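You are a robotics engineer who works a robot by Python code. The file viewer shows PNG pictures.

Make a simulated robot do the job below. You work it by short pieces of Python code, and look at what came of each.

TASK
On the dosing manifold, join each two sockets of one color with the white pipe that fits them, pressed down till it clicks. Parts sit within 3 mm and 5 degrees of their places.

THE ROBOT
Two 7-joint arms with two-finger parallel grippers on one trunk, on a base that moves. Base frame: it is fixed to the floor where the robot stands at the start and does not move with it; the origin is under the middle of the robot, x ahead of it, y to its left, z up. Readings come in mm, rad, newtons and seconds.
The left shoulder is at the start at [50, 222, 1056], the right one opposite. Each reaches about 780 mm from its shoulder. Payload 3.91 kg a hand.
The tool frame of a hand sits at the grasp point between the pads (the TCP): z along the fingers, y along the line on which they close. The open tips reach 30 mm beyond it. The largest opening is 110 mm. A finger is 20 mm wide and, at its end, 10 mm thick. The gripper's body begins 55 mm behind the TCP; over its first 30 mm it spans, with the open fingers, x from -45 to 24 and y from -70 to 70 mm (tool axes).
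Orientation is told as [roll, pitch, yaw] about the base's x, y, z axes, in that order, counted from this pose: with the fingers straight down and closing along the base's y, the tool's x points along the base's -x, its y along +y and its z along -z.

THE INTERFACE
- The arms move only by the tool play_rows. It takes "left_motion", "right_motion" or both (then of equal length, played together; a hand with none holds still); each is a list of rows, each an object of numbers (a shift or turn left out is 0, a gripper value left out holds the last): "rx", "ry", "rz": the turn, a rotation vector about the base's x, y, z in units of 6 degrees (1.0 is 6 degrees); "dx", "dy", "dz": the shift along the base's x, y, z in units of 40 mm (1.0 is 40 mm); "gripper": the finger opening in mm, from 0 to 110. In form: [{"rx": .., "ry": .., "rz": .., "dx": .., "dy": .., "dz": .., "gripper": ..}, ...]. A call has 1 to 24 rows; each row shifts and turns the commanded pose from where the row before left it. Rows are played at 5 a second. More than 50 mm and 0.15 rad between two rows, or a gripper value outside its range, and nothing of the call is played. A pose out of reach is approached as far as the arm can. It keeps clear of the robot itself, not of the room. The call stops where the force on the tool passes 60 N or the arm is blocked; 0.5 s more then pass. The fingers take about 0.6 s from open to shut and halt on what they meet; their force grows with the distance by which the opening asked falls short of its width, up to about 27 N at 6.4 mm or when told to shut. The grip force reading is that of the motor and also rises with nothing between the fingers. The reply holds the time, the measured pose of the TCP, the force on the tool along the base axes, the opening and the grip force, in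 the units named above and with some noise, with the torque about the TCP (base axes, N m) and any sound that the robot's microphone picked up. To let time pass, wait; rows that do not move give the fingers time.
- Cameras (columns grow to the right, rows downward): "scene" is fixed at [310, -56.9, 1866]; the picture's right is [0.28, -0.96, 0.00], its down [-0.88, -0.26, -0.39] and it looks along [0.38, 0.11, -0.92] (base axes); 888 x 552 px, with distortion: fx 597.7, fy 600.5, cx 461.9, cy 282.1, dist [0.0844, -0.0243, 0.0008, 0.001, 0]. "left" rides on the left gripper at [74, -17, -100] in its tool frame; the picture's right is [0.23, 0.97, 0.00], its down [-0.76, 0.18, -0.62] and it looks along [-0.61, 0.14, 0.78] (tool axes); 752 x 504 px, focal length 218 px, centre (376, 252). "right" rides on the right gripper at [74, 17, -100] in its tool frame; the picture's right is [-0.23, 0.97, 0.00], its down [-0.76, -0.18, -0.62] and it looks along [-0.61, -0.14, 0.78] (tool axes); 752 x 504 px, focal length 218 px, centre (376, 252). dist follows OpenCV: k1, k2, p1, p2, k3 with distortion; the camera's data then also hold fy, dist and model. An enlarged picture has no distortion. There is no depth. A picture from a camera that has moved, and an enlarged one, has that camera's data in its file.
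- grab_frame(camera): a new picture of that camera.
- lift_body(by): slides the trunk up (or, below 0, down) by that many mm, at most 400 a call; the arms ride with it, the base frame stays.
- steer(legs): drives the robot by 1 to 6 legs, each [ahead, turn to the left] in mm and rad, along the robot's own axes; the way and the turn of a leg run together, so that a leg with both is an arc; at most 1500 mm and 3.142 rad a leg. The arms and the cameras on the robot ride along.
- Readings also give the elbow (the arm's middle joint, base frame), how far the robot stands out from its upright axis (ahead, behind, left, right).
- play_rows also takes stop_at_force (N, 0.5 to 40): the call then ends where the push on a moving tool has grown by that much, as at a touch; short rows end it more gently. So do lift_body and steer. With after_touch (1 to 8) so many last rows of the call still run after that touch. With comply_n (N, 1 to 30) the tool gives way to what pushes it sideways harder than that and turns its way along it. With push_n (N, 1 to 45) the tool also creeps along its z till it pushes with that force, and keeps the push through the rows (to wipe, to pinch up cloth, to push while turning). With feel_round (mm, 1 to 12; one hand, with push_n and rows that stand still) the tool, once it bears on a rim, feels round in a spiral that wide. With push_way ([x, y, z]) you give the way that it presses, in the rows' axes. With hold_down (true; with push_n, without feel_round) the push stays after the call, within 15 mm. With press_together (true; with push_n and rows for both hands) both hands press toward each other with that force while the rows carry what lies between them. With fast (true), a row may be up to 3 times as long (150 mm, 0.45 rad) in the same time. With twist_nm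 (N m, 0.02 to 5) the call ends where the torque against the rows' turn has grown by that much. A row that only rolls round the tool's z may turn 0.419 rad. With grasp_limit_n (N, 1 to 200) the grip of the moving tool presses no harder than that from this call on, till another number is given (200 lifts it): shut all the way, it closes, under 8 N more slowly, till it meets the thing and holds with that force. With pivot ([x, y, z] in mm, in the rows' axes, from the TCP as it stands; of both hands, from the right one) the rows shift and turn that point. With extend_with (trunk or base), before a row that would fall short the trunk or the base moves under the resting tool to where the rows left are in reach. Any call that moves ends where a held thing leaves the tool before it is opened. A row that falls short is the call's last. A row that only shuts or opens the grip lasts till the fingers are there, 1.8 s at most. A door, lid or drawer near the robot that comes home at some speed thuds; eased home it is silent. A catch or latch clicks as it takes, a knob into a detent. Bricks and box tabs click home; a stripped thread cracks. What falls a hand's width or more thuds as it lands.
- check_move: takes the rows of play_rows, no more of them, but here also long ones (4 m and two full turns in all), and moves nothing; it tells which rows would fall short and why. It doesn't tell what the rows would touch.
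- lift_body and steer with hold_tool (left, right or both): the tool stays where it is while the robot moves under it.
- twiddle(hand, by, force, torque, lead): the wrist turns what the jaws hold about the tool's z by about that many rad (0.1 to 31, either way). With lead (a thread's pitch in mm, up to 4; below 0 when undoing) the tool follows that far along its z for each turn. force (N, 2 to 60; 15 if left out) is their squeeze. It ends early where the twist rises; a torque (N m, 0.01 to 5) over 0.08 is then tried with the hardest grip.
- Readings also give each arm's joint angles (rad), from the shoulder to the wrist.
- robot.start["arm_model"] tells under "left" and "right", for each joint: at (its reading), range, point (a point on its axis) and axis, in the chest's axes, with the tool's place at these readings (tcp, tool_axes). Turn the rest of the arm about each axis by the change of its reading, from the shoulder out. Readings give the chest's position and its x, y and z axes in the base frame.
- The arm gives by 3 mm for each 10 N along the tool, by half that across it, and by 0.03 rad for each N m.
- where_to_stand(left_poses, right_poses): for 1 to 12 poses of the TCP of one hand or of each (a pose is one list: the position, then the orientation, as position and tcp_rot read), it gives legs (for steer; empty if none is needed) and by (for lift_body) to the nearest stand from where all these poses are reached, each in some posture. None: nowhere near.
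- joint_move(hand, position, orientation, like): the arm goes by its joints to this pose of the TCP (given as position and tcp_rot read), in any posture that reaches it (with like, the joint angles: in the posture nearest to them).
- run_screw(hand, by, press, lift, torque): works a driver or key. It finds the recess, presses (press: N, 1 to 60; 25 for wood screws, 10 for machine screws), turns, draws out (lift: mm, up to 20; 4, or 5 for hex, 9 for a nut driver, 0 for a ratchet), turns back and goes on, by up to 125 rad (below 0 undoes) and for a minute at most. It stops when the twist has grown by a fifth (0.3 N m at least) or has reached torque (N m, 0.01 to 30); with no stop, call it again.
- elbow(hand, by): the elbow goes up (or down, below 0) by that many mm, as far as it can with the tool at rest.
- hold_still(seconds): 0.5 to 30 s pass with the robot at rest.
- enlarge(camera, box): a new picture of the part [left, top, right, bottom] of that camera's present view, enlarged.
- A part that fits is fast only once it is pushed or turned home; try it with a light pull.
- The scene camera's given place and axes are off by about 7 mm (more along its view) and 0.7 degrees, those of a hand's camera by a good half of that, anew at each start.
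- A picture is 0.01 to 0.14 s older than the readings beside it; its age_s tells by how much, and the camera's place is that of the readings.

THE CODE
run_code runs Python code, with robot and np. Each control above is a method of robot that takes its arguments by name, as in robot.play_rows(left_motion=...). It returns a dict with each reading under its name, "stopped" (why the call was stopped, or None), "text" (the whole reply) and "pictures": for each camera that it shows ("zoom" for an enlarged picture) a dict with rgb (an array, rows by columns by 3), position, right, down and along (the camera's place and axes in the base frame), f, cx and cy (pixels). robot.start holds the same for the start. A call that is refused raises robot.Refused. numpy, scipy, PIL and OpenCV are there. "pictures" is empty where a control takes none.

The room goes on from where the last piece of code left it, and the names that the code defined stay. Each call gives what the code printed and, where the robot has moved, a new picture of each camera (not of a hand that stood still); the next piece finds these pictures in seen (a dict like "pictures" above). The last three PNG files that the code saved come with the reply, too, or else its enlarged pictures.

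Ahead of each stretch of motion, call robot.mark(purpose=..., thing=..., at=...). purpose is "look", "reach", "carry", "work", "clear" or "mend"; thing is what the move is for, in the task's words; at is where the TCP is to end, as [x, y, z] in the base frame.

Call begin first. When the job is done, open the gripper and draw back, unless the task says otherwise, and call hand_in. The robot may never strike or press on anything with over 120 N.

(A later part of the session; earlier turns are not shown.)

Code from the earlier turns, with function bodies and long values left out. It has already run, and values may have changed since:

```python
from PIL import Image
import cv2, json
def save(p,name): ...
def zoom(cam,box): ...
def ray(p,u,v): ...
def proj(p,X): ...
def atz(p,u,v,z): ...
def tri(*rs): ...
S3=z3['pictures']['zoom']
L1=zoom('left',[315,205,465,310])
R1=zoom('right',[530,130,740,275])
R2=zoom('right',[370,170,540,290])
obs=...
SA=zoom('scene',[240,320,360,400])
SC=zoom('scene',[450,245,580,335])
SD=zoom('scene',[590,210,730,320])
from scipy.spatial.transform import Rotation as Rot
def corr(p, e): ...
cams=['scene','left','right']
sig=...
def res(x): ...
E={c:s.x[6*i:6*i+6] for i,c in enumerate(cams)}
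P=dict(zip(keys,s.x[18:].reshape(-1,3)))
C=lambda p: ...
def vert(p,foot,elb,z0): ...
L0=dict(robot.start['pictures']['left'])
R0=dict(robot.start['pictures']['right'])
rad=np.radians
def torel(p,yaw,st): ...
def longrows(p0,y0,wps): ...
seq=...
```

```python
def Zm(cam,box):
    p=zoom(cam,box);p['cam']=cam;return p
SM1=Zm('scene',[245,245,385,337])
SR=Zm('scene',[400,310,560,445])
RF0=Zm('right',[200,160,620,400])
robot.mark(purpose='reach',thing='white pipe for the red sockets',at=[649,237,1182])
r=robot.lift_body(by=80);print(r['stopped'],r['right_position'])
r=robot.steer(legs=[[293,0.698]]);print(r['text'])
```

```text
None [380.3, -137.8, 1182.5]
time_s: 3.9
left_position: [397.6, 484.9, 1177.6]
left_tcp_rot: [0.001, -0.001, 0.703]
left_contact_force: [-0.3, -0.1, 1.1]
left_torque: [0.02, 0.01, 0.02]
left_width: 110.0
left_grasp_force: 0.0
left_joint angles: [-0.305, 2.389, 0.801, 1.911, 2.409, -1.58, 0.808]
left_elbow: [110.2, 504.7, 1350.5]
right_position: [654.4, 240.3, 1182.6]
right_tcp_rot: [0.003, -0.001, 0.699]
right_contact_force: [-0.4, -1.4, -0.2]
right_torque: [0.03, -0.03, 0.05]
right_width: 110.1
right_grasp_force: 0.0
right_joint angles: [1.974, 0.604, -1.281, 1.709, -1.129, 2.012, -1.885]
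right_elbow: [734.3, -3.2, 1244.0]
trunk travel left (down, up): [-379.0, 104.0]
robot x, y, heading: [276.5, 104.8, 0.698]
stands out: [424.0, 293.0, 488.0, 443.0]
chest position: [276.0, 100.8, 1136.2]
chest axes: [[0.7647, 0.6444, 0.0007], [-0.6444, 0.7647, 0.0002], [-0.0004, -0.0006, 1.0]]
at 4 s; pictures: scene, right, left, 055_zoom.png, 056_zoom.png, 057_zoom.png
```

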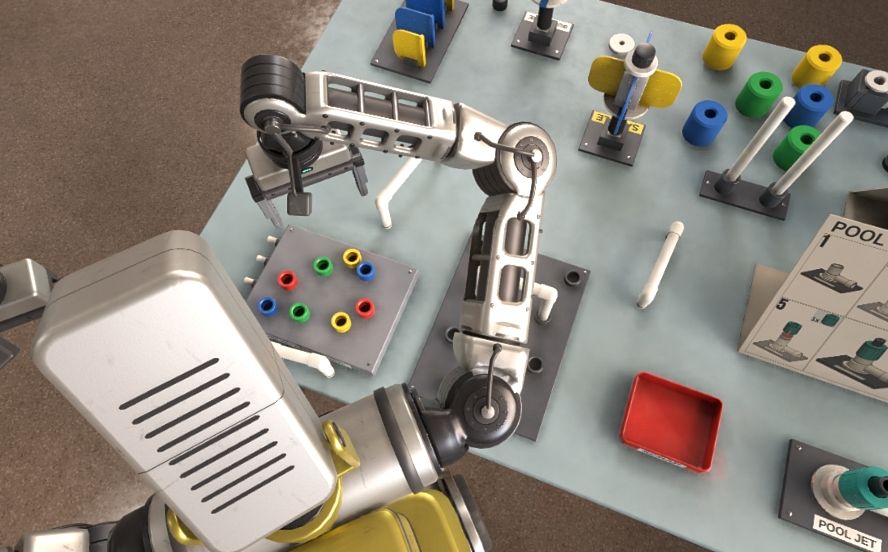

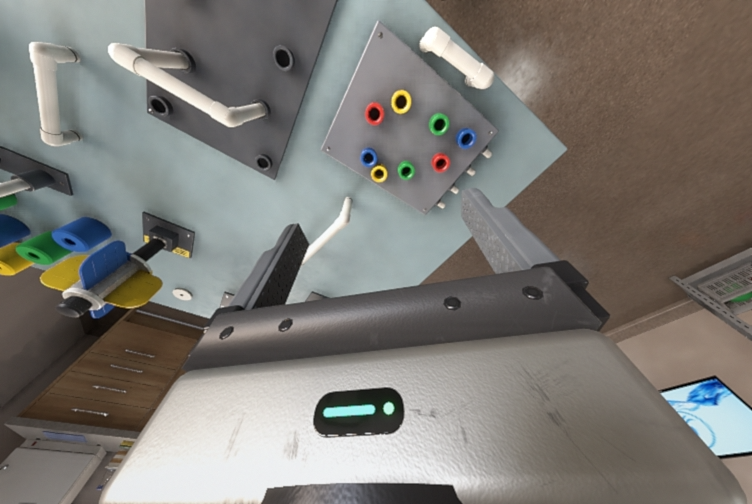

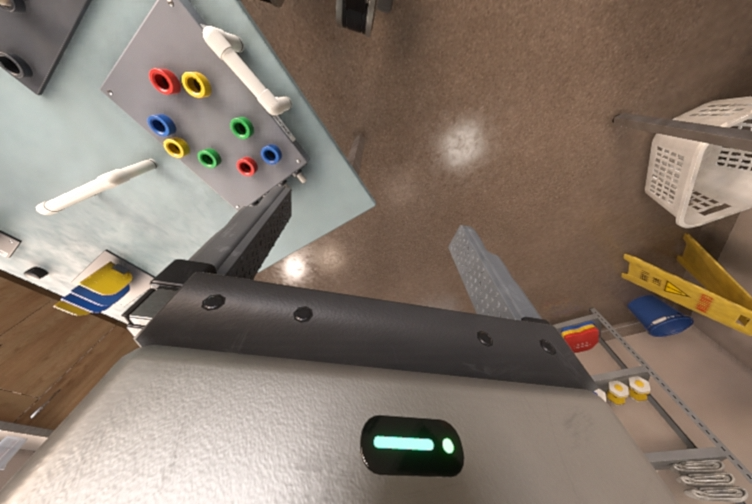

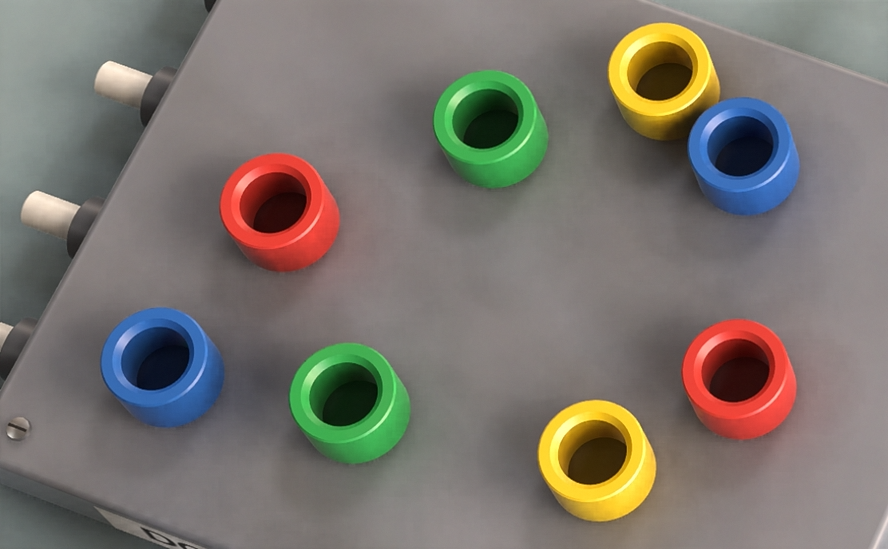

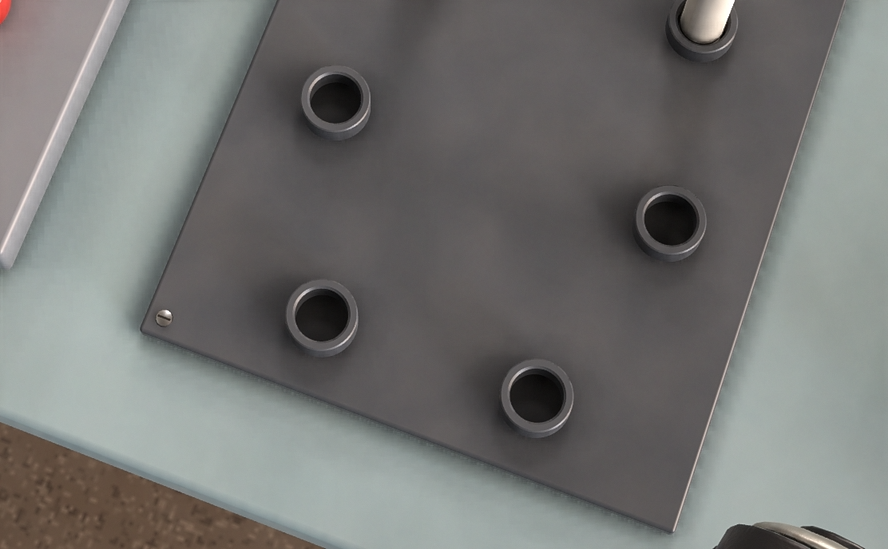

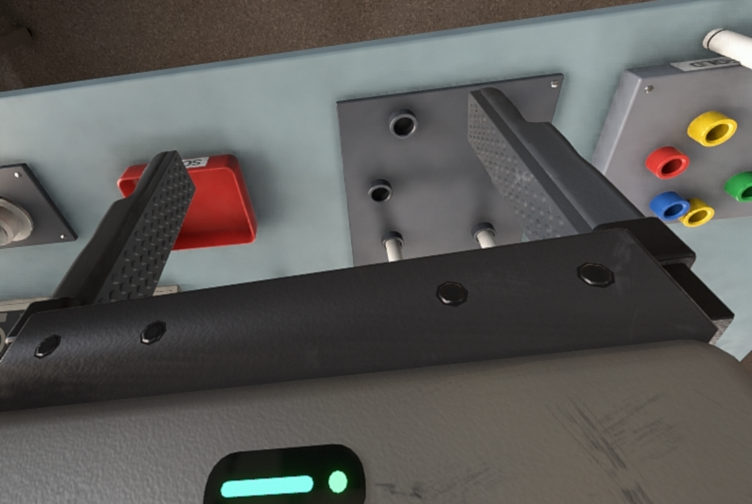

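```python
last=r
for p in (L1,L0): p['view']='L0'
for p in (R1,R2,R0,RF0): p['view']='R0'
def Zv(cam,box,view):
    p=Zm(cam,box);p['view']=view;return p
R1D=Zv('right',[0,30,170,155],'R1')
R1C=Zv('right',[95,30,310,180],'R1')
R1B=Zv('right',[270,180,400,270],'R1')
L1B=Zv('left',[25,135,170,230],'L1')
L1A=Zv('left',[180,20,320,120],'L1')
R1A=Zv('right',[390,15,520,100],'R1')
R1M=Zv('right',[340,85,495,190],'R1')
L1M=Zv('left',[130,62,305,180],'L1')
R1W=Zv('right',[280,15,560,220],'R1')
L1W=Zv('left',[50,0,350,215],'L1')
def tile(ps,name,n=2):
    ims=[p['rgb'] if isinstance(p,dict) else p for p in ps]
    h=max(i.shape[0] for i in ims);w=max(i.shape[1] for i in ims)
    rows=(len(ims)+n-1)//n;T=np.zeros((rows*h,n*w,3),np.uint8)
    for k,i in enumerate(ims): T[(k//n)*h:(k//n)*h+i.shape[0],(k%n)*w:(k%n)*w+i.shape[1]]=i
    Image.fromarray(T).save(name)
tile([R1D,R1C,R1B,L1B],'a.png');tile([L1A,R1A,R1M,L1M],'b.png');tile([R1W,L1W],'c.png')
```

```text
at 4 s; pictures: a.png, b.png, c.png
```

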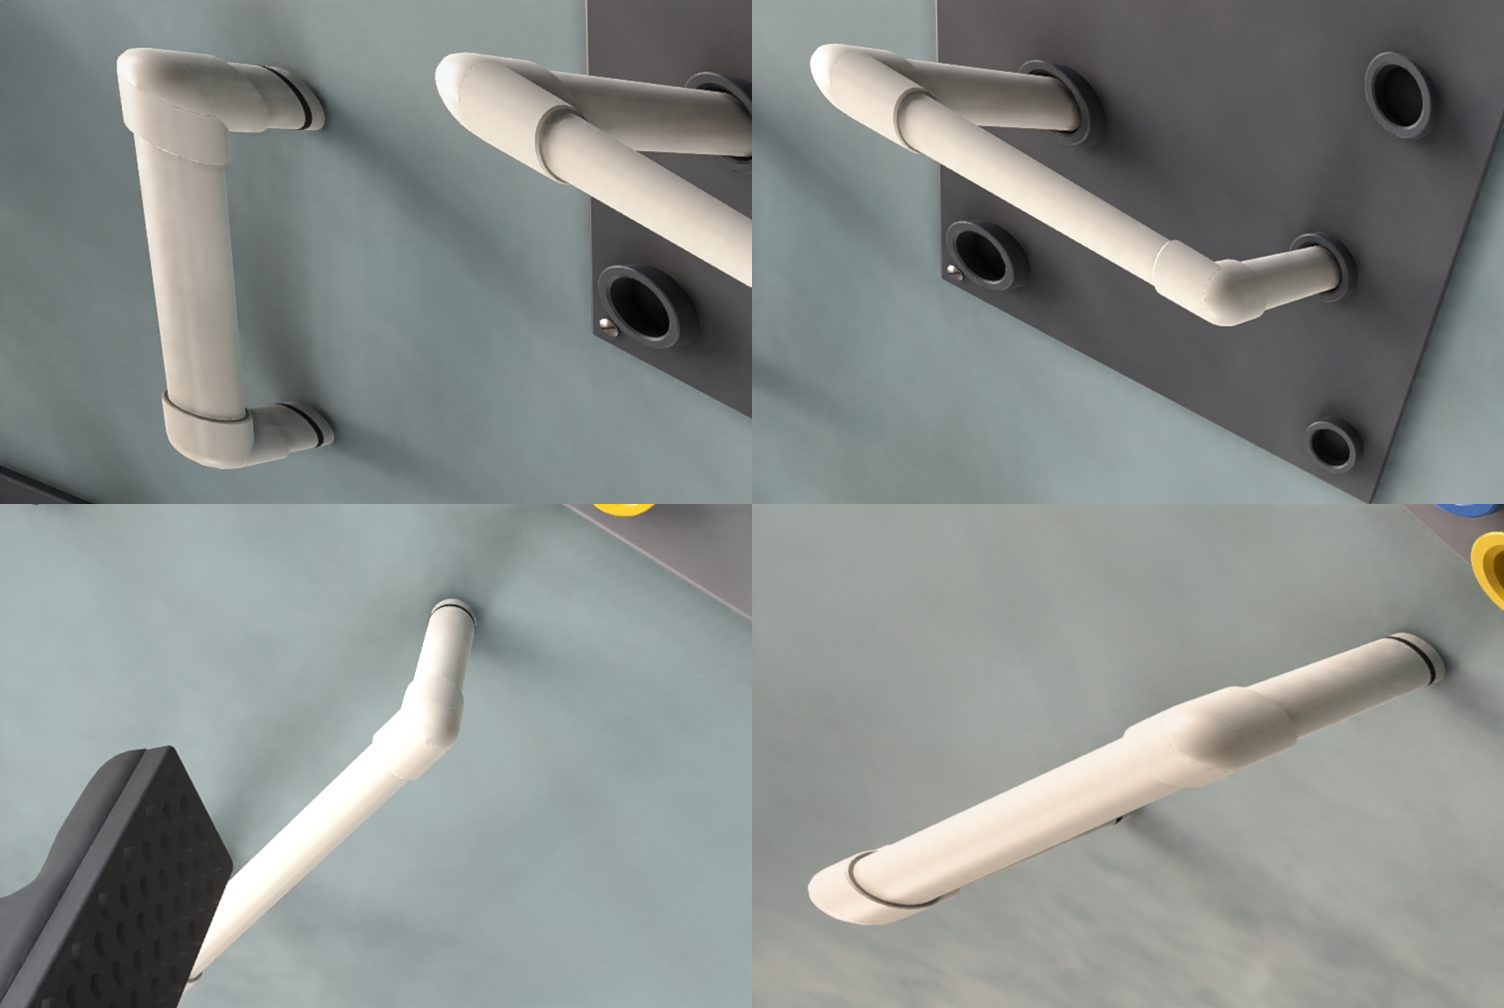

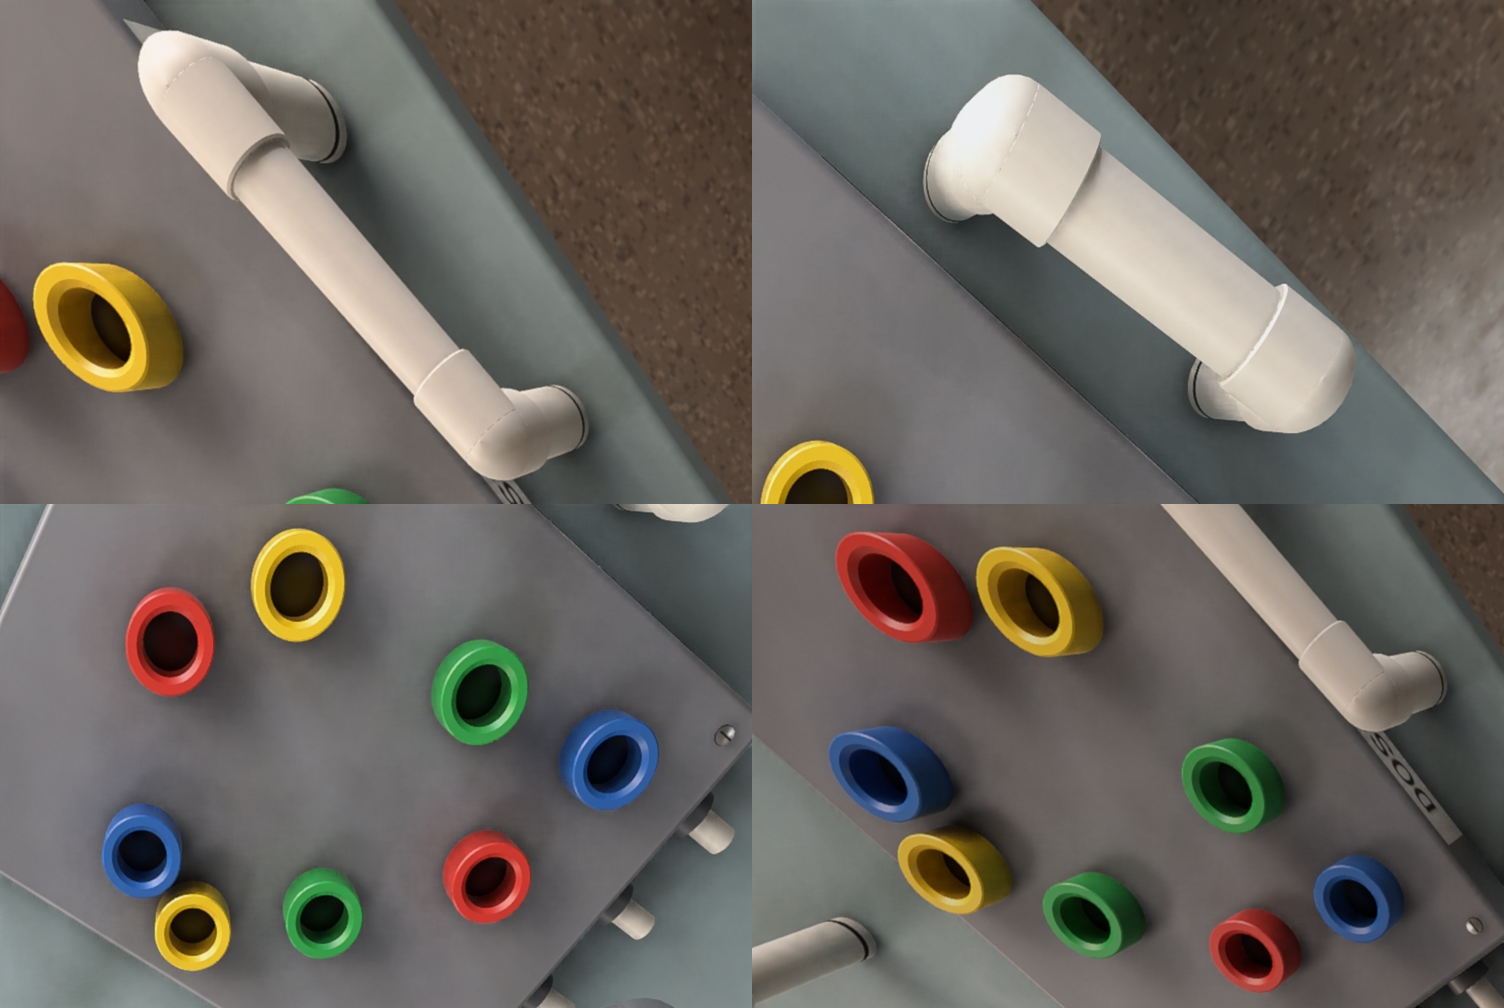

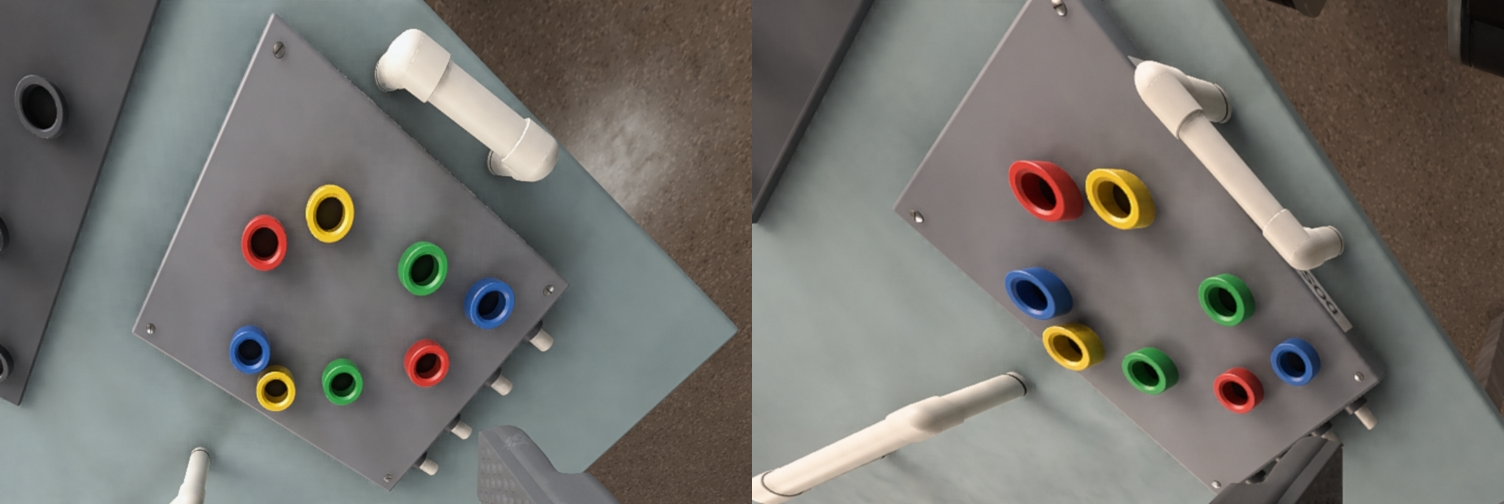

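```python
from scipy.ndimage import map_coordinates, gaussian_filter
import time
PAR={};PRI={}
def addp(k,v,s=None,m=None):
    PAR[k]=np.atleast_1d(np.array(v,float));PRI[k]=(PAR[k].copy() if m is None else np.atleast_1d(np.array(m,float)),np.broadcast_to(np.array(s,float),PAR[k].shape).copy())
for c in cams: addp('E'+c,E[c],sig[c],np.zeros(6)); addp('F'+c,0,0.002)
SK=['b1','r1','g1','g2','y1','y2','b2','r2']
for k in SK: addp(k,P[k][:2],20)
addp('sock',[15,829,809],[2,20,20]);addp('zt',783,20)
addp('pipe',[10,12,22],[1,1,3])
addp('dA',[100,68],[3,10]);addp('dB',[190,92],[3,10]);addp('dC',[130,118],[3,10]);addp('dD',[160,42],[3,10])
addp('pA',[510,303.5,rad(90)],[20,20,.2]);addp('pB',[921.5,222,rad(-18)],[20,20,.2]);addp('pC',[725.5,-35,rad(-95.3)],[20,20,.2]);addp('pD',[880,-292,rad(-11.3)],[20,20,.2])
addp('zC',906,20)
def camof(p,Q):
    q=corr(p,Q['E'+p['cam']]+(Q['V'+p['view']] if p.get('view') else 0))
    q['f']=p['f']*(1+Q['F'+p['cam']][0]);return q
def pipeprims(c,R,L,H,Q,cut=0):
    r,Re,sl=Q['pipe'];u,w,z=R.T;pr=[]
    pr.append(('side',c-u*(L/2-sl),c+u*(L/2-sl),r,14))
    for s in(-1,1):
        e=c+s*u*L/2
        pr+=[('sph',e,Re),('side',e,e-s*u*sl,Re,4),('side',e,e-z*sl,Re,4),('circ',e-s*u*sl,w,z,Re),('circ',e-z*sl,u,w,Re),('side',e-z*sl,e-z*(H-1.2-cut),r,7),('circ',e-z*(H-1.2-cut),u,w,r),('circ',e-z*(H-cut),u,w,r-1.2)]
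    return pr
def prims(o,Q):
    if o in SK:
        Ro,z1,z0=Q['sock'];x,y=Q[o];ex,ey=np.eye(3)[:2]
        f=lambda z:np.array([x,y,z])
        return [('side',f(z0),f(z1-.8),Ro,4),('circ',f(z0),ex,ey,Ro),('circ',f(z1-.8),ex,ey,Ro),('circ',f(z1),ex,ey,Ro-.8)]
    L,H=Q['d'+o[0]]
    if len(o)==1:
        x,y,a=Q['p'+o];z=Q['zC'][0] if o=='C' else Q['zt'][0]+H
        return pipeprims(np.array([x,y,z]),Rot.from_euler('z',a).as_matrix(),L,H,Q)
    v=Q['q'+o]
    return pipeprims(v[:3],Rot.from_euler('xyz',v[3:]).as_matrix(),L,H,Q)
TH=np.linspace(0,2*np.pi,32,endpoint=False);CT,ST=np.cos(TH)[:,None],np.sin(TH)[:,None]
def cr(a,b): return np.array([a[1]*b[2]-a[2]*b[1],a[2]*b[0]-a[0]*b[2],a[0]*b[1]-a[1]*b[0]])
def un(a): return a/np.sqrt(a@a)
def contour(pr,o):
    X=[];N=[];T=[]
    for p in pr:
        if p[0]=='circ':
            _,c,a,b,r=p;n=CT*a+ST*b;X.append(c+r*n);N.append(n);T.append(-ST*a+CT*b)
        elif p[0]=='sph':
            _,c,r=p;d=o-c;D=np.sqrt(d@d);d=d/D;a=un(cr(d,[.7,.71,.05]));b=cr(d,a)
            n=d*r/D+np.sqrt(1-(r/D)**2)*(CT*a+ST*b);X.append(c+r*n);N.append(n);T.append(-ST*a+CT*b)
        else:
            _,A,B,r,m=p;u=un(B-A);d=o-A;d=d-u*(d@u);D=np.sqrt(d@d);d=d/D;w=cr(u,d);k=min(r/D,.999)
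            t=((np.arange(m)+.5)/m)[:,None]
            for s in(-1,1):
                n=d*k+s*np.sqrt(1-k*k)*w;X.append(A+t*(B-A)+r*n);N.append(np.tile(n,(m,1)));T.append(np.tile(u,(m,1)))
    return np.concatenate(X),np.concatenate(N),np.concatenate(T)
def maskof(pr,q,shape):
    M=np.zeros(shape[:2],np.uint8)
    for p in pr:
        if p[0]=='side':
            _,A,B,r,m=p;u=un(B-A);a=un(cr(u,[.5,.6,.62]));b=cr(u,a);n=CT*a+ST*b;X=np.r_[A+r*n,B+r*n]
        else: X=contour([p],q['position'])[0]
        if ((X-q['position'])@q['along']).min()<5: continue
        h=cv2.convexHull(np.round(np.clip(proj(q,X)-.5,-2e4,2e4)*16).astype(np.int32));cv2.fillConvexPoly(M,h,1,shift=4)
    return M
def feat(p,o):
    key='_f'+(o[0] if o in SK else 'w')
    if key not in p:
        I=gaussian_filter(p['rgb'].astype(float),(.7,.7,0));R,G,B=I[...,0],I[...,1],I[...,2]
        p[key]={'r':R-(G+B)/2,'g':G-(R+B)/2,'b':B-R,'y':(R+G)/2-B,'w':np.minimum(R,B*1.3)+1.5*np.clip(R-G,-30,12)}[key[2]]
    return p[key]
def measure(p,o,others,Q,rng_mm):
    q=camof(p,Q);pr=prims(o,Q);X,N,T=contour(pr,q['position'])
    dep=(X-q['position'])@q['along']
    x=proj(q,X);t=proj(q,X+.1*T)-x;n=np.stack([t[:,1],-t[:,0]],1);n/=np.linalg.norm(n,axis=1)[:,None]+1e-12
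    n*=np.sign(((proj(q,X+.1*N)-x)*n).sum(1))[:,None]
    v=X-q['position'];m3=np.cross(v,T);m3/=np.linalg.norm(m3,axis=1)[:,None]
    sc=np.abs(((proj(q,X+.1*m3)-x)*n).sum(1))*10
    h,w=p['rgb'].shape[:2];M=maskof(pr,q,(h,w))
    look=lambda M,y:map_coordinates(M,[y[:,1]-.5,y[:,0]-.5],order=0,cval=1)
    ok=(look(M,x+1.8*n)==0)&(look(M,x+n*(1.5*sc)[:,None])==0)&(dep>10)&(x[:,0]>6)&(x[:,0]<w-6)&(x[:,1]>6)&(x[:,1]<h-6)
    for o2 in others:
        if o2!=o and not(o not in SK and o2 in SK and not p.get('seated')):
            M2=cv2.dilate(maskof(prims(o2,Q),q,(h,w)),np.ones((9,9),np.uint8));ok&=look(M2,x)==0
    if o=='C': ok&=X[:,2]>Q['zt'][0]+35
    if 'zmin' in p and o not in SK: ok&=X[:,2]>p['zmin']
    if 'occ' in p: ok&=look(p['occ'],x)==0
    F=feat(p,o);out=[]
    for i in np.where(ok)[0]:
        Rg=max(3,rng_mm*sc[i]);s=np.arange(-Rg-3,Rg+3.01,.25);y=x[i]+s[:,None]*n[i]
        f=map_coordinates(F,[y[:,1]-.5,y[:,0]-.5],order=1,mode='nearest')
        g=f[:-12]-f[12:];ss=s[6:-6];j=np.argmax(g*np.exp(-.5*(ss/Rg)**2))
        while 0<j<len(g)-1 and max(g[j-1],g[j+1])>g[j]: j+=1 if g[j+1]>g[j-1] else -1
        if g[j]<14 or j<4 or j>len(g)-5: continue
        ww=np.clip(g[j-4:j+5]-.6*g[j],0,None);d=(ss[j-4:j+5]*ww).sum()/ww.sum()
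        out.append((i,*(x[i]+d*n[i]),*n[i],sc[i]))
    return np.array(out).reshape(-1,6)
def deps(p,o):
    d=['E'+p['cam'],'F'+p['cam']]+(['V'+p['view']] if p.get('view') else [])
    if o in SK: return d+[o,'sock']
    if len(o)==1: return d+['pipe','d'+o,'p'+o,'zC' if o=='C' else 'zt']
    return d+['pipe','d'+o[0],'q'+o]
def edgeres(p,o,m):
    idx=m[:,0].astype(int);sg=np.sqrt(.6**2+(.15*m[:,5])**2)*max(1,np.sqrt(len(m)/25))
    def f(Q):
        q=camof(p,Q);X=contour(prims(o,Q),q['position'])[0][idx]
        return ((proj(q,X)-m[:,1:3])*m[:,3:5]).sum(1)/sg
    return f
TERMS={};PICS=[]
def solve(free=None,it=4,extra=()):
    terms=list(TERMS.values())+list(extra)
    ks=[k for k in PAR if free is None or k in free];off={};n=0
    for k in ks: off[k]=n;n+=len(PAR[k])
    terms=[t for t in terms if any(k in off for k in t[1])]
    for _ in range(it):
        H=np.zeros((n,n));g=np.zeros(n);cost=0;cnt=0
        for k in ks:
            i=np.arange(len(PAR[k]))+off[k];H[i,i]+=1/PRI[k][1]**2;g[i]+=(PAR[k]-PRI[k][0])/PRI[k][1]**2
        for f,dp,*_m in terms:
            r=f(PAR);w=1/(1+(r/1.0)**2) if _m else np.ones(len(r));J=[];I=[];cost+=(w*r*r).sum();cnt+=len(r)
            for k in dp:
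                if k not in off: continue
                for j in range(len(PAR[k])):
                    old=PAR[k][j];PAR[k][j]+=1e-5;J.append((f(PAR)-r)/1e-5);PAR[k][j]=old;I.append(off[k]+j)
            J=np.array(J);H[np.ix_(I,I)]+=(J*w)@J.T;g[I]+=(J*w)@r
        d=-np.linalg.solve(H,g)
        for k in ks: PAR[k]+=d[off[k]:off[k]+len(PAR[k])]
    sd=np.sqrt(np.diag(np.linalg.inv(H)))
    return {k:sd[off[k]:off[k]+len(PAR[k])] for k in ks},cost/max(cnt,1)
def addpic(p,objs,others=None):
    p['objs']=list(objs);p['others']=list(others if others is not None else SK+list('ABCD'));p['id']=len(PICS);PICS.append(p)
    if p.get('view') and 'V'+p['view'] not in PAR: addp('V'+p['view'],np.zeros(6),[.6,.6,.6,.0015,.0015,.0015])
def remeasure(ps,rng):
    for p in ps:
        for o in p['objs']:
            m=measure(p,o,p['others'],PAR,rng);TERMS.pop((p['id'],o),None)
            if len(m)>7: TERMS[(p['id'],o)]=(edgeres(p,o,m),deps(p,o),m)
def overlay(p,extra=()):
    I=p['rgb'].copy();q=camof(p,PAR)
    for o in list(p.get('objs',[]))+list(extra):
        M=maskof(prims(o,PAR),q,I.shape);cs,_=cv2.findContours(M,cv2.RETR_LIST,cv2.CHAIN_APPROX_NONE);cv2.drawContours(I,cs,-1,(255,0,255),1)
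        t=TERMS.get((p.get('id'),o))
        if t:
            for m in t[2]: cv2.circle(I,(int(m[1]),int(m[2])),2,(0,255,255),-1)
    return I
for p,o in [(SM1,SK),(SA,'A'),(S3,'B'),(SC,'C'),(SD,'D'),(L1,['b1','r1','g1','y1','r2','A']),(R1,SK+['A']),(R1D,'D'),(R1C,'C'),(R1B,'B'),(L1B,'B'),(L1A,'A'),(R1A,'A'),(R1M,SK),(L1M,SK)]: addpic(p,o)
# start from hand-picked centres
def ptterm(p,k,u,v):
    return (lambda Q:(proj(camof(p,Q),np.r_[Q[k],Q['sock'][1]])-[u,v])/1.5,deps(p,k))
ex=[ptterm(p,k,u,v) for k in SK for p,u,v in obs[k]]
for k,a,b in [('r2',(169,643),(886,586)),('y1',(297,584),(1025,599)),('g1',(483,693),(1225,784)),('b1',(615,762),(1353,898)),('r1',(490,880),(1248,950)),('g2',(323,919),(1084,914)),('y2',(192,932),(941,869)),('b2',(141,854),(874,773))]:
    ex+=[ptterm(R1M,k,a[0],a[1]-504),ptterm(L1M,k,b[0]-752,b[1]-504)]
print(solve(extra=ex)[1],PAR['sock']);PAR['sock'][2]=PAR['sock'][1]-20
t=time.time()
for rg in (6,3,1.5,1):
    remeasure(PICS,rg);sd,c=solve(it=3);print(rg,c,time.time()-t)
def show(sd,ks=None):
    for k in (ks or sd):
        v=PAR[k].copy();s=sd[k].copy()
        if len(v)==6: v[3:]=np.degrees(v[3:]);s[3:]=np.degrees(s[3:])
        if k[0]=='p' and len(k)==2: v[2]=np.degrees(v[2]);s[2]=np.degrees(s[2])
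        if k[0]=='F': v*=100;s*=100
        print(k,v,s)
show(sd)
tile([overlay(p) for p in (SM1,SD,R1D,R1M)],'a.png');tile([overlay(p) for p in (SC,R1C,S3,L1A)],'b.png')
```

```text
0.2563747501093209 [ 15.   829.32 809.  ]
6 0.29475848831301504 1.362851858139038
3 0.1294489071200712 2.2112491130828857
1.5 0.0935122883868023 3.0519702434539795
1 0.08653385612300572 3.888368844985962
Escene [ 1.57  0.85 -5.01 -0.26  0.21  0.53] [1.87 1.85 2.94 0.05 0.08 0.13]
Fscene [-0.04] [0.18]
Eleft [-0.74 -0.73  3.31 -0.01  0.04 -0.01] [1.09 1.41 1.77 0.08 0.11 0.12]
Fleft [0.05] [0.12]
Eright [-2.11  0.33 -2.77  0.01  0.1  -0.62] [1.61 1.62 1.95 0.07 0.1  0.12]
Fright [-0.] [0.09]
b1 [589.04 396.84] [1.7  1.47]
r1 [648.05 381.85] [1.85 1.58]
g1 [594.   336.18] [1.71 1.47]
g2 [693.72 327.81] [1.98 1.66]
y1 [597.26 255.6 ] [1.74 1.49]
y2 [724.85 280.06] [2.08 1.74]
b2 [706.91 246.35] [2.04 1.71]
r2 [634.62 222.37] [1.85 1.59]
sock [ 16.46 830.47 810.71] [0.05 2.42 2.45]
zt [788.58] [2.49]
pipe [10.08 11.91 19.41] [0.04 0.04 0.11]
dA [100.01  61.29] [0.31 0.25]
dB [191.36  86.53] [0.64 0.33]
dC [129.83 118.  ] [ 0.41 10.  ]
dD [160.49  36.4 ] [0.55 0.21]
pA [510.52 304.49  90.11] [1.51 1.32 0.14]
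pB [923.04 221.85 -17.94] [2.66 2.18 0.14]
pC [725.82 -36.25 -94.82] [2.28 2.07 0.15]
pD [ 881.24 -294.46  -11.47] [2.99 2.84 0.15]
zC [908.07] [2.29]
VL0 [ 0.28  0.16  0.14 -0.06  0.03  0.01] [0.53 0.53 0.52 0.07 0.07 0.06]
VR0 [-0.41  0.14 -0.64 -0.05  0.02 -0.01] [0.53 0.53 0.5  0.07 0.06 0.06]
VR1 [ 0.29 -0.12  0.53  0.05 -0.01 -0.04] [0.53 0.53 0.5  0.07 0.06 0.06]
VL1 [-0.33 -0.2  -0.01  0.06 -0.03 -0.01] [0.53 0.53 0.52 0.07 0.07 0.06]
at 4 s; pictures: a.png, b.png
```

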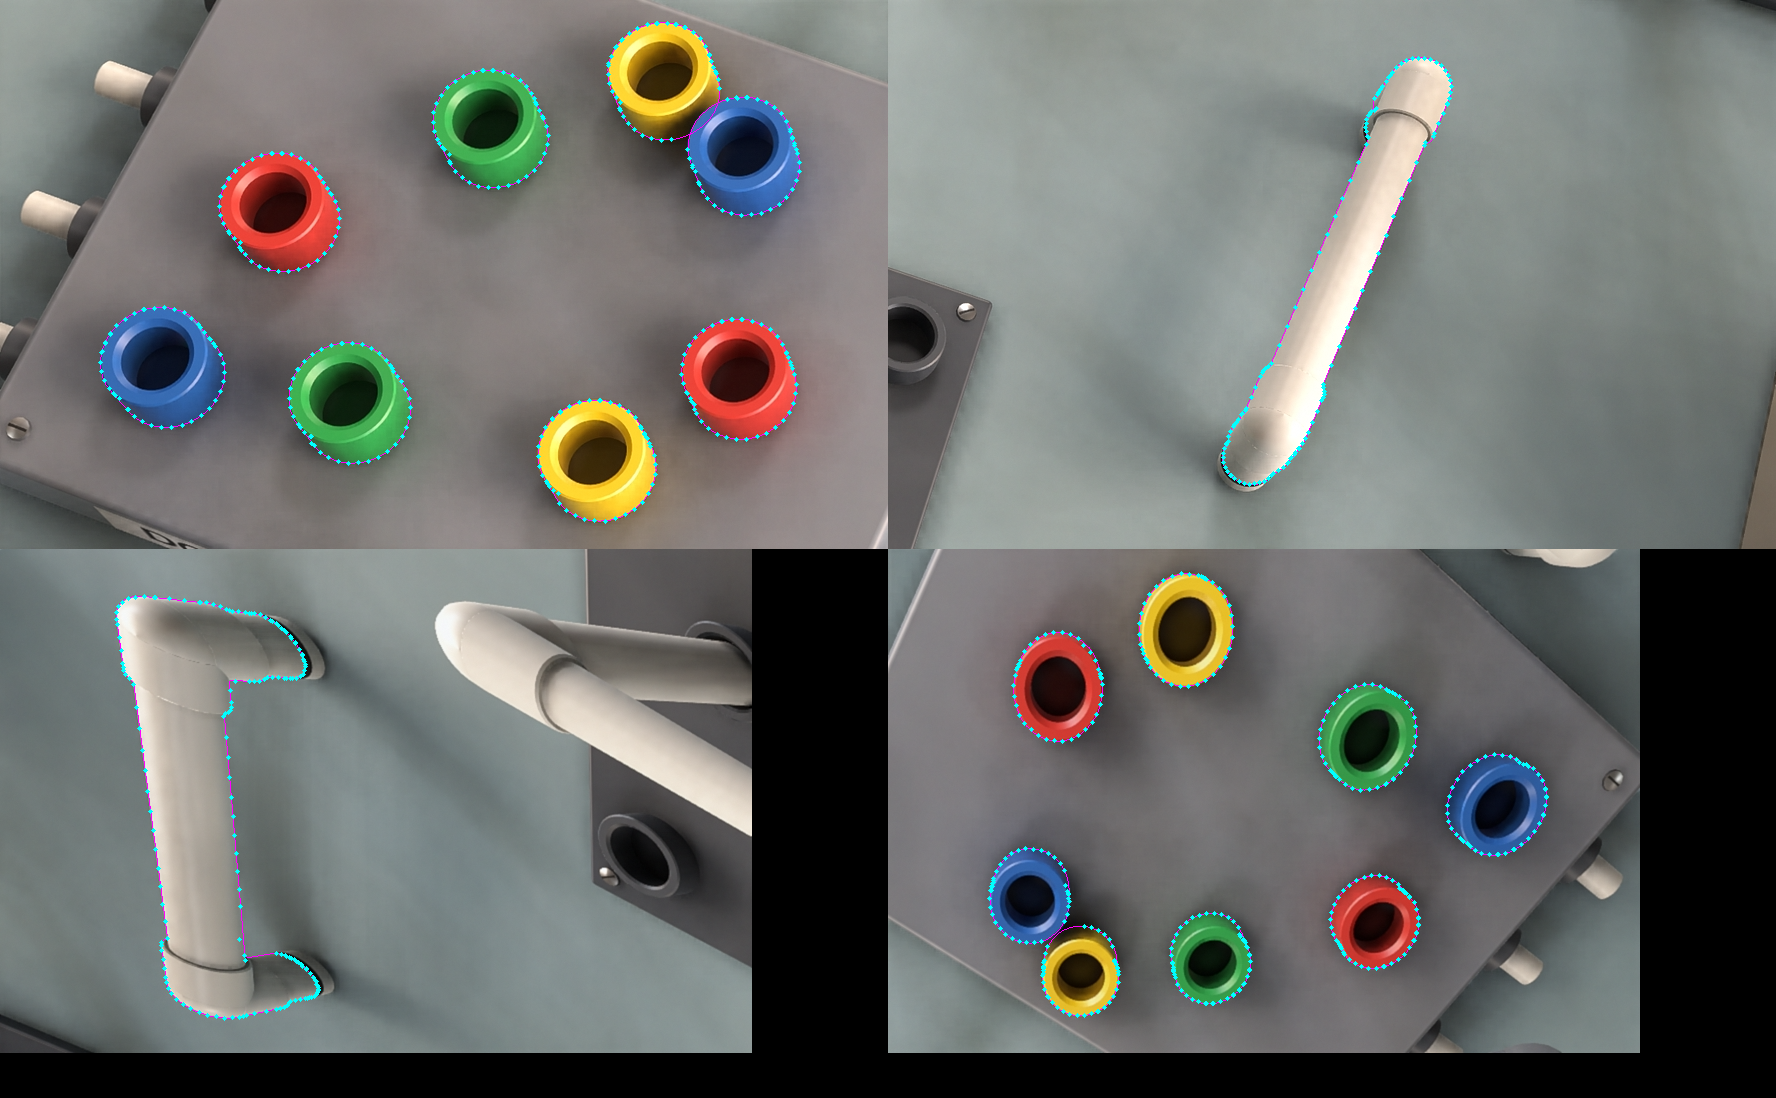

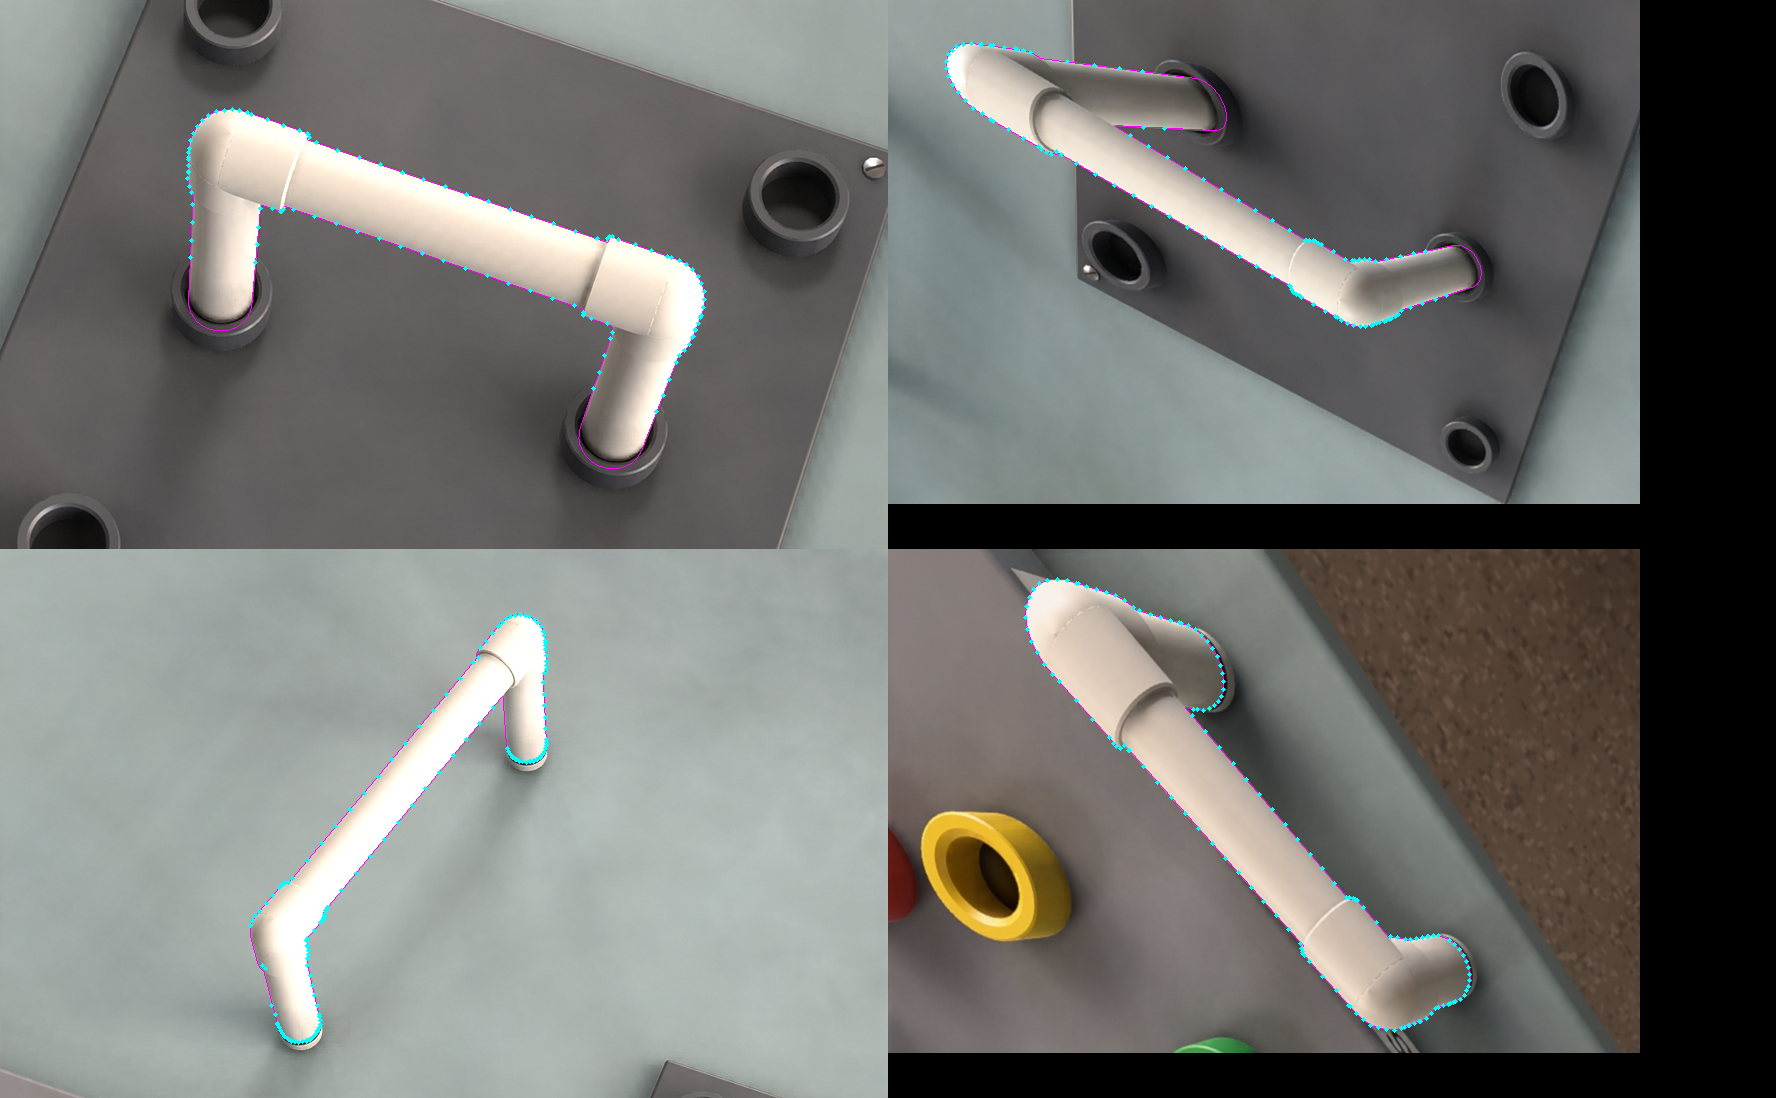

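```python
def pipeprims(c,R,L,H,Q):
    r,Re,sl=Q['pipe'];u,w,z=R.T;pr=[]
    pr.append(('side',c-u*(L/2-sl),c+u*(L/2-sl),r,20))
    for s in(-1,1):
        e=c+s*u*L/2
        pr+=[('sph',e,Re),('side',e,e-s*u*sl,Re,4),('side',e,e-z*sl,Re,4),('circ',e-s*u*sl,w,z,Re),('circ',e-z*sl,u,w,Re),('side',e-z*sl,e-z*H,r,10),('circ',e-z*H,u,w,r)]
    return pr
PAR['zt']+=1
for k in 'ABD': PAR['d'+k][1]-=1
PAR['dC'][1]=110.5;PRI['dC']=(PAR['dC'].copy(),np.array([3,1.]))
for rg in (1,.8):
    remeasure(PICS,rg);sd,c=solve(it=3)
print(c);show(sd,['zt','dA','dB','dD','Eright'])
FL=Zm('right',[235,210,360,294]);FR=Zm('right',[430,175,555,259])
tile([FL,FR],'a.png')
# nominal camera in tool frame
def Rtool(rpy): return Rot.from_euler('xyz',rpy).as_matrix()@np.diag([-1.,1,-1])
for p,rr in ((R0,robot.start),(FL,last)):
    Rt=Rtool(rr['right_tcp_rot']);print(Rt.T@(p['position']-rr['right_position']),[100*Rt.T@p[k] for k in('right','down','along')])
```

```text
0.08132137110332899
zt [789.98] [2.49]
dA [99.97 59.95] [0.31 0.26]
dB [191.29  85.12] [0.64 0.34]
dD [160.43  35.12] [0.56 0.23]
Eright [-2.1   0.32 -2.75  0.01  0.1  -0.62] [1.61 1.62 1.95 0.07 0.1  0.12]
[  73.57   16.85 -100.38] [array([-23.  ,  97.31,  -0.04]), array([-76.18, -18.04, -62.23]), array([-60.56, -14.28,  78.29])]
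[  72.85   16.56 -102.02] [array([-22.64,  97.41,   0.25]), array([-76.18, -17.55, -62.36]), array([-60.7 , -14.31,  78.18])]
at 4 s; pictures: a.png
```

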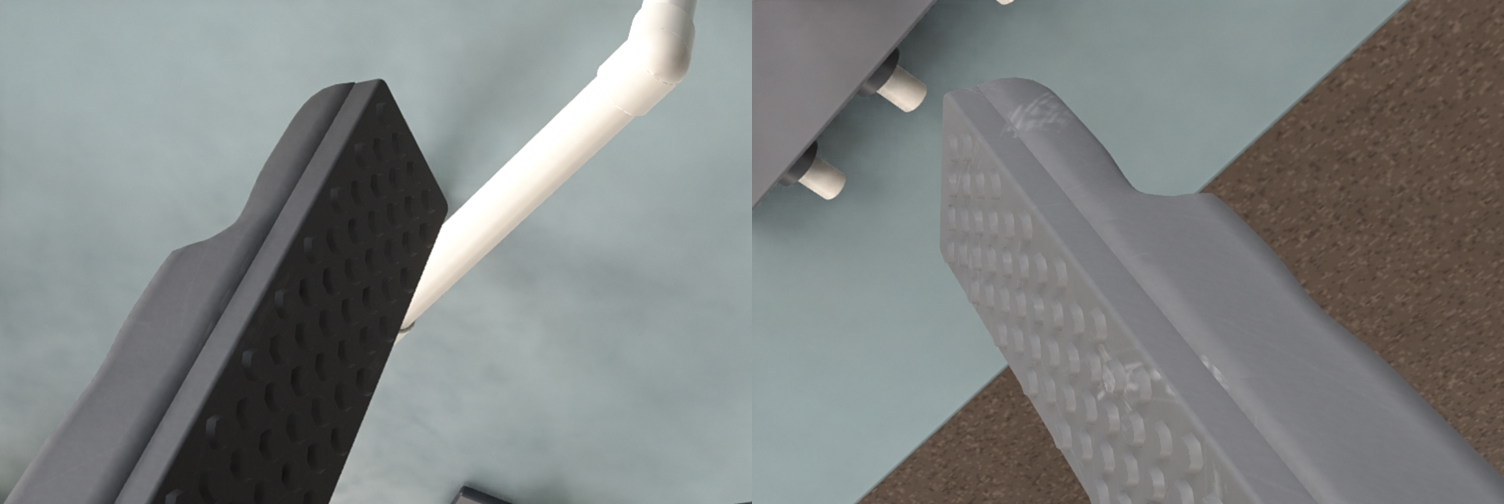

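```python
_a=rad(13.16);_b=np.arcsin(.6232)
_h=np.array([np.cos(_a),np.sin(_a),0])
CAMT=dict(position=np.array([74.,17.3,-100.2]),right=np.array([-np.sin(_a),np.cos(_a),0]),along=-_h*np.sin(_b)+np.array([0,0,np.cos(_b)]),down=-_h*np.cos(_b)-np.array([0,0,np.sin(_b)]))
def intool(p):
    q={k:v for k,v in p.items() if k in('rgb','f','cx','cy','cam')};q.update(CAMT);return q
addp('pad',[10,0.2,30],[1,.5,.7])
def padterm(p,sx,sy,wd,u,v):
    q=intool(p)
    return (lambda Q:(proj(camof(q,Q),[sx*Q['pad'][0],sy*(wd/2+Q['pad'][1]),Q['pad'][2]])-[u,v])/2.0,['Eright','Fright','pad'])
for i,a in enumerate([(FL,1,-1,110,384,78),(FL,-1,-1,110,449,211),(FR,1,1,110,192,93),(FR,-1,1,110,188,257)]):
    TERMS[('pad',i)]=padterm(*a);print(TERMS[('pad',i)][0](PAR)*2)
sd,c=solve(it=3);print([TERMS[('pad',i)][0](PAR)*2 for i in range(4)]);show(sd)
r=robot.check_move(right_motion=longrows([654.4,240.3,1183],40,seq[:21]));print(r['text'])
```

```text
[3.78 0.78]
[6.85 0.96]
[-6.41  1.34]
[-5.51 -0.06]
[array([-1.37,  0.48]), array([1.78, 0.56]), array([-0.24,  0.14]), array([-0.09, -1.21])]
Escene [ 1.93  0.22 -4.38 -0.28  0.18  0.46] [1.2  1.03 2.31 0.05 0.06 0.07]
Fscene [-0.02] [0.18]
Eleft [-0.81 -1.17  4.17 -0.01  0.08 -0.06] [0.72 0.88 1.26 0.08 0.08 0.09]
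Fleft [0.07] [0.12]
Eright [-2.15  0.29 -1.52  0.02  0.14 -0.69] [0.23 0.47 1.18 0.07 0.07 0.07]
Fright [-0.01] [0.09]
b1 [589.33 397.26] [0.83 0.78]
r1 [648.39 382.33] [0.89 0.79]
g1 [594.37 336.57] [0.81 0.7 ]
g2 [694.15 328.32] [0.94 0.75]
y1 [597.73 255.95] [0.81 0.61]
y2 [725.36 280.58] [0.98 0.72]
b2 [707.45 246.83] [0.95 0.67]
r2 [635.15 222.74] [0.86 0.6 ]
sock [ 16.47 829.23 809.46] [0.03 1.54 1.56]
zt [788.65] [1.59]
pipe [10.09 11.92 19.42] [0.03 0.03 0.1 ]
dA [100.05  60.  ] [0.19 0.22]
dB [191.44  85.19] [0.44 0.27]
dC [129.89 110.5 ] [0.26 1.  ]
dD [160.55  35.15] [0.39 0.21]
pA [510.88 304.76  90.18] [0.73 0.63 0.09]
pB [923.76 222.59 -17.88] [1.31 0.86 0.08]
pC [726.71 -35.88 -94.75] [1.04 0.62 0.1 ]
pD [ 882.52 -294.04  -11.4 ] [1.47 1.   0.1 ]
zC [906.92] [1.46]
VL0 [ 0.25  0.16  0.15 -0.07  0.03  0.  ] [0.52 0.53 0.52 0.07 0.07 0.06]
VR0 [-0.42  0.22 -0.61 -0.05  0.02  0.  ] [0.53 0.51 0.49 0.07 0.06 0.06]
VR1 [ 0.36 -0.14  0.48  0.05 -0.01 -0.02] [0.5  0.52 0.49 0.07 0.06 0.06]
VL1 [-0.3  -0.23  0.02  0.07 -0.02 -0.01] [0.52 0.53 0.52 0.07 0.07 0.06]
pad [ 9.9   0.34 29.88] [0.15 0.41 0.67]
every row is in reach
at 4 s; pictures: scene
```

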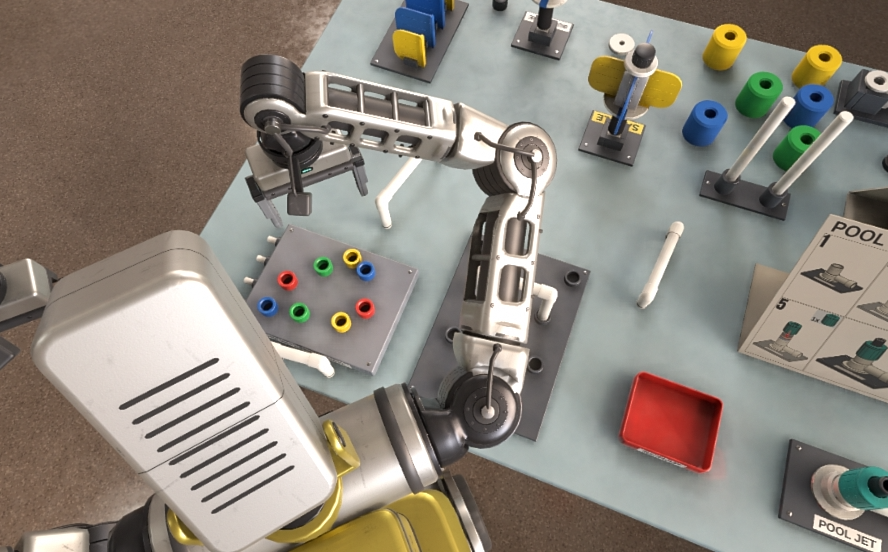

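```python
from scipy.spatial.transform import Slerp
from math import comb
FLIP=np.diag([-1.,1,-1])
def toolfrom(p):
    Rw=np.stack([p['right'],p['down'],p['along']],1);Rc=np.stack([CAMT[k] for k in('right','down','along')],1)
    Rt=Rot.from_matrix(Rw@Rc.T).as_matrix();return np.array(p['position'])-Rt@CAMT['position'],Rot.from_matrix(Rt@FLIP)
def now():
    return toolfrom(robot.grab_frame(camera='right')['pictures']['right'])
def yawR(a): return Rot.from_euler('z',a,degrees=True)
def bez(pts,n=200):
    pts=np.array(pts,float);m=len(pts)-1;t=np.linspace(0,1,n)[:,None]
    return sum(comb(m,i)*t**i*(1-t)**(m-i)*pts[i] for i in range(m+1))
def mkrows(path,R0_,R1_,turn=(0,1),grip=None,gspan=(0,.7),vmax=46,wmax=.14,nmin=3):
    s=np.r_[0,np.cumsum(np.linalg.norm(np.diff(path,axis=0),axis=1))];S=max(s[-1],1e-6)
    rv=(R1_*R0_.inv()).as_rotvec()
    for n in range(nmin,60):
        w=np.minimum(1,np.minimum(np.arange(n)+1,np.arange(n)[::-1]+1)/2.6);u=np.r_[0,np.cumsum(w)]/w.sum()
        X=np.stack([np.interp(u*S,s,path[:,k]) for k in range(3)],1);a=np.clip((u-turn[0])/(turn[1]-turn[0]),0,1)
        if np.linalg.norm(np.diff(X,axis=0),axis=1).max()<=vmax and np.diff(a).max()*np.linalg.norm(rv)<=wmax: break
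    rows=[]
    for i in range(n):
        d=(X[i+1]-X[i])/40;q=np.degrees(rv)*(a[i+1]-a[i])/6
        row=dict(dx=d[0],dy=d[1],dz=d[2],rx=q[0],ry=q[1],rz=q[2])
        if grip is not None and u[i+1]>=gspan[0]: row['gripper']=grip
        rows.append({k:float(v) for k,v in row.items()})
    return rows,X,a
def brief(r):
    print('t',r['time_s'],'stopped',r['stopped']);print('\n'.join(l for l in r['text'].split('\n') if not l.startswith(('left','time','stands','chest ax','trunk'))))
    p,R=now();print('cam-tcp',p,R.as_euler('xyz',degrees=True))
def play(rows,**kw):
    global last
    for i in range(0,len(rows),24):
        last=robot.play_rows(right_motion=rows[i:i+24],**kw)
        if last['stopped']: break
    brief(last);return last
p0,Rn=now();print(p0,Rn.as_euler('xyz',degrees=True))
tg=np.array([882.5,-294,880])
rows,X,a=mkrows(bez([p0,[860,-150,1100],tg+[0,0,130],tg]),Rn,yawR(-11.4),turn=(0,.85),grip=50,gspan=(.4,1))
print(len(rows),X.round());ck=robot.check_move(right_motion=rows)['text'];print(ck)
if ck.startswith('every'):
    robot.mark(purpose='reach',thing='white pipe for the red sockets',at=[882.5,-294,836])
    play(rows)
```

```text
[ 655.87  240.35 1184.46] [ 0.02 -0.05 40.12]
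17 [[ 656.  240. 1184.]
 [ 664.  225. 1181.]
 [ 680.  194. 1174.]
 [ 700.  155. 1165.]
 [ 720.  115. 1155.]
 [ 739.   75. 1144.]
 [ 758.   35. 1133.]
 [ 776.   -5. 1120.]
 [ 794.  -45. 1107.]
 [ 811.  -85. 1092.]
 [ 827. -124. 1075.]
 [ 842. -163. 1055.]
 [ 855. -200. 1032.]
 [ 867. -235. 1005.]
 [ 876. -265.  972.]
 [ 881. -285.  932.]
 [ 882. -293.  898.]
 [ 882. -294.  880.]]
right hand would fall short: row 8, 9, 10, 11, 12, 13, 14, 15 (row 8: joint 1, 6 at its end (1 is at the shoulder); short by 35.0 mm and 0.052 rad; another posture of the arm reaches the last pose; with extend_with the robot looks for a place from which the rows are in reach)
at 4 s; pictures: scene
```

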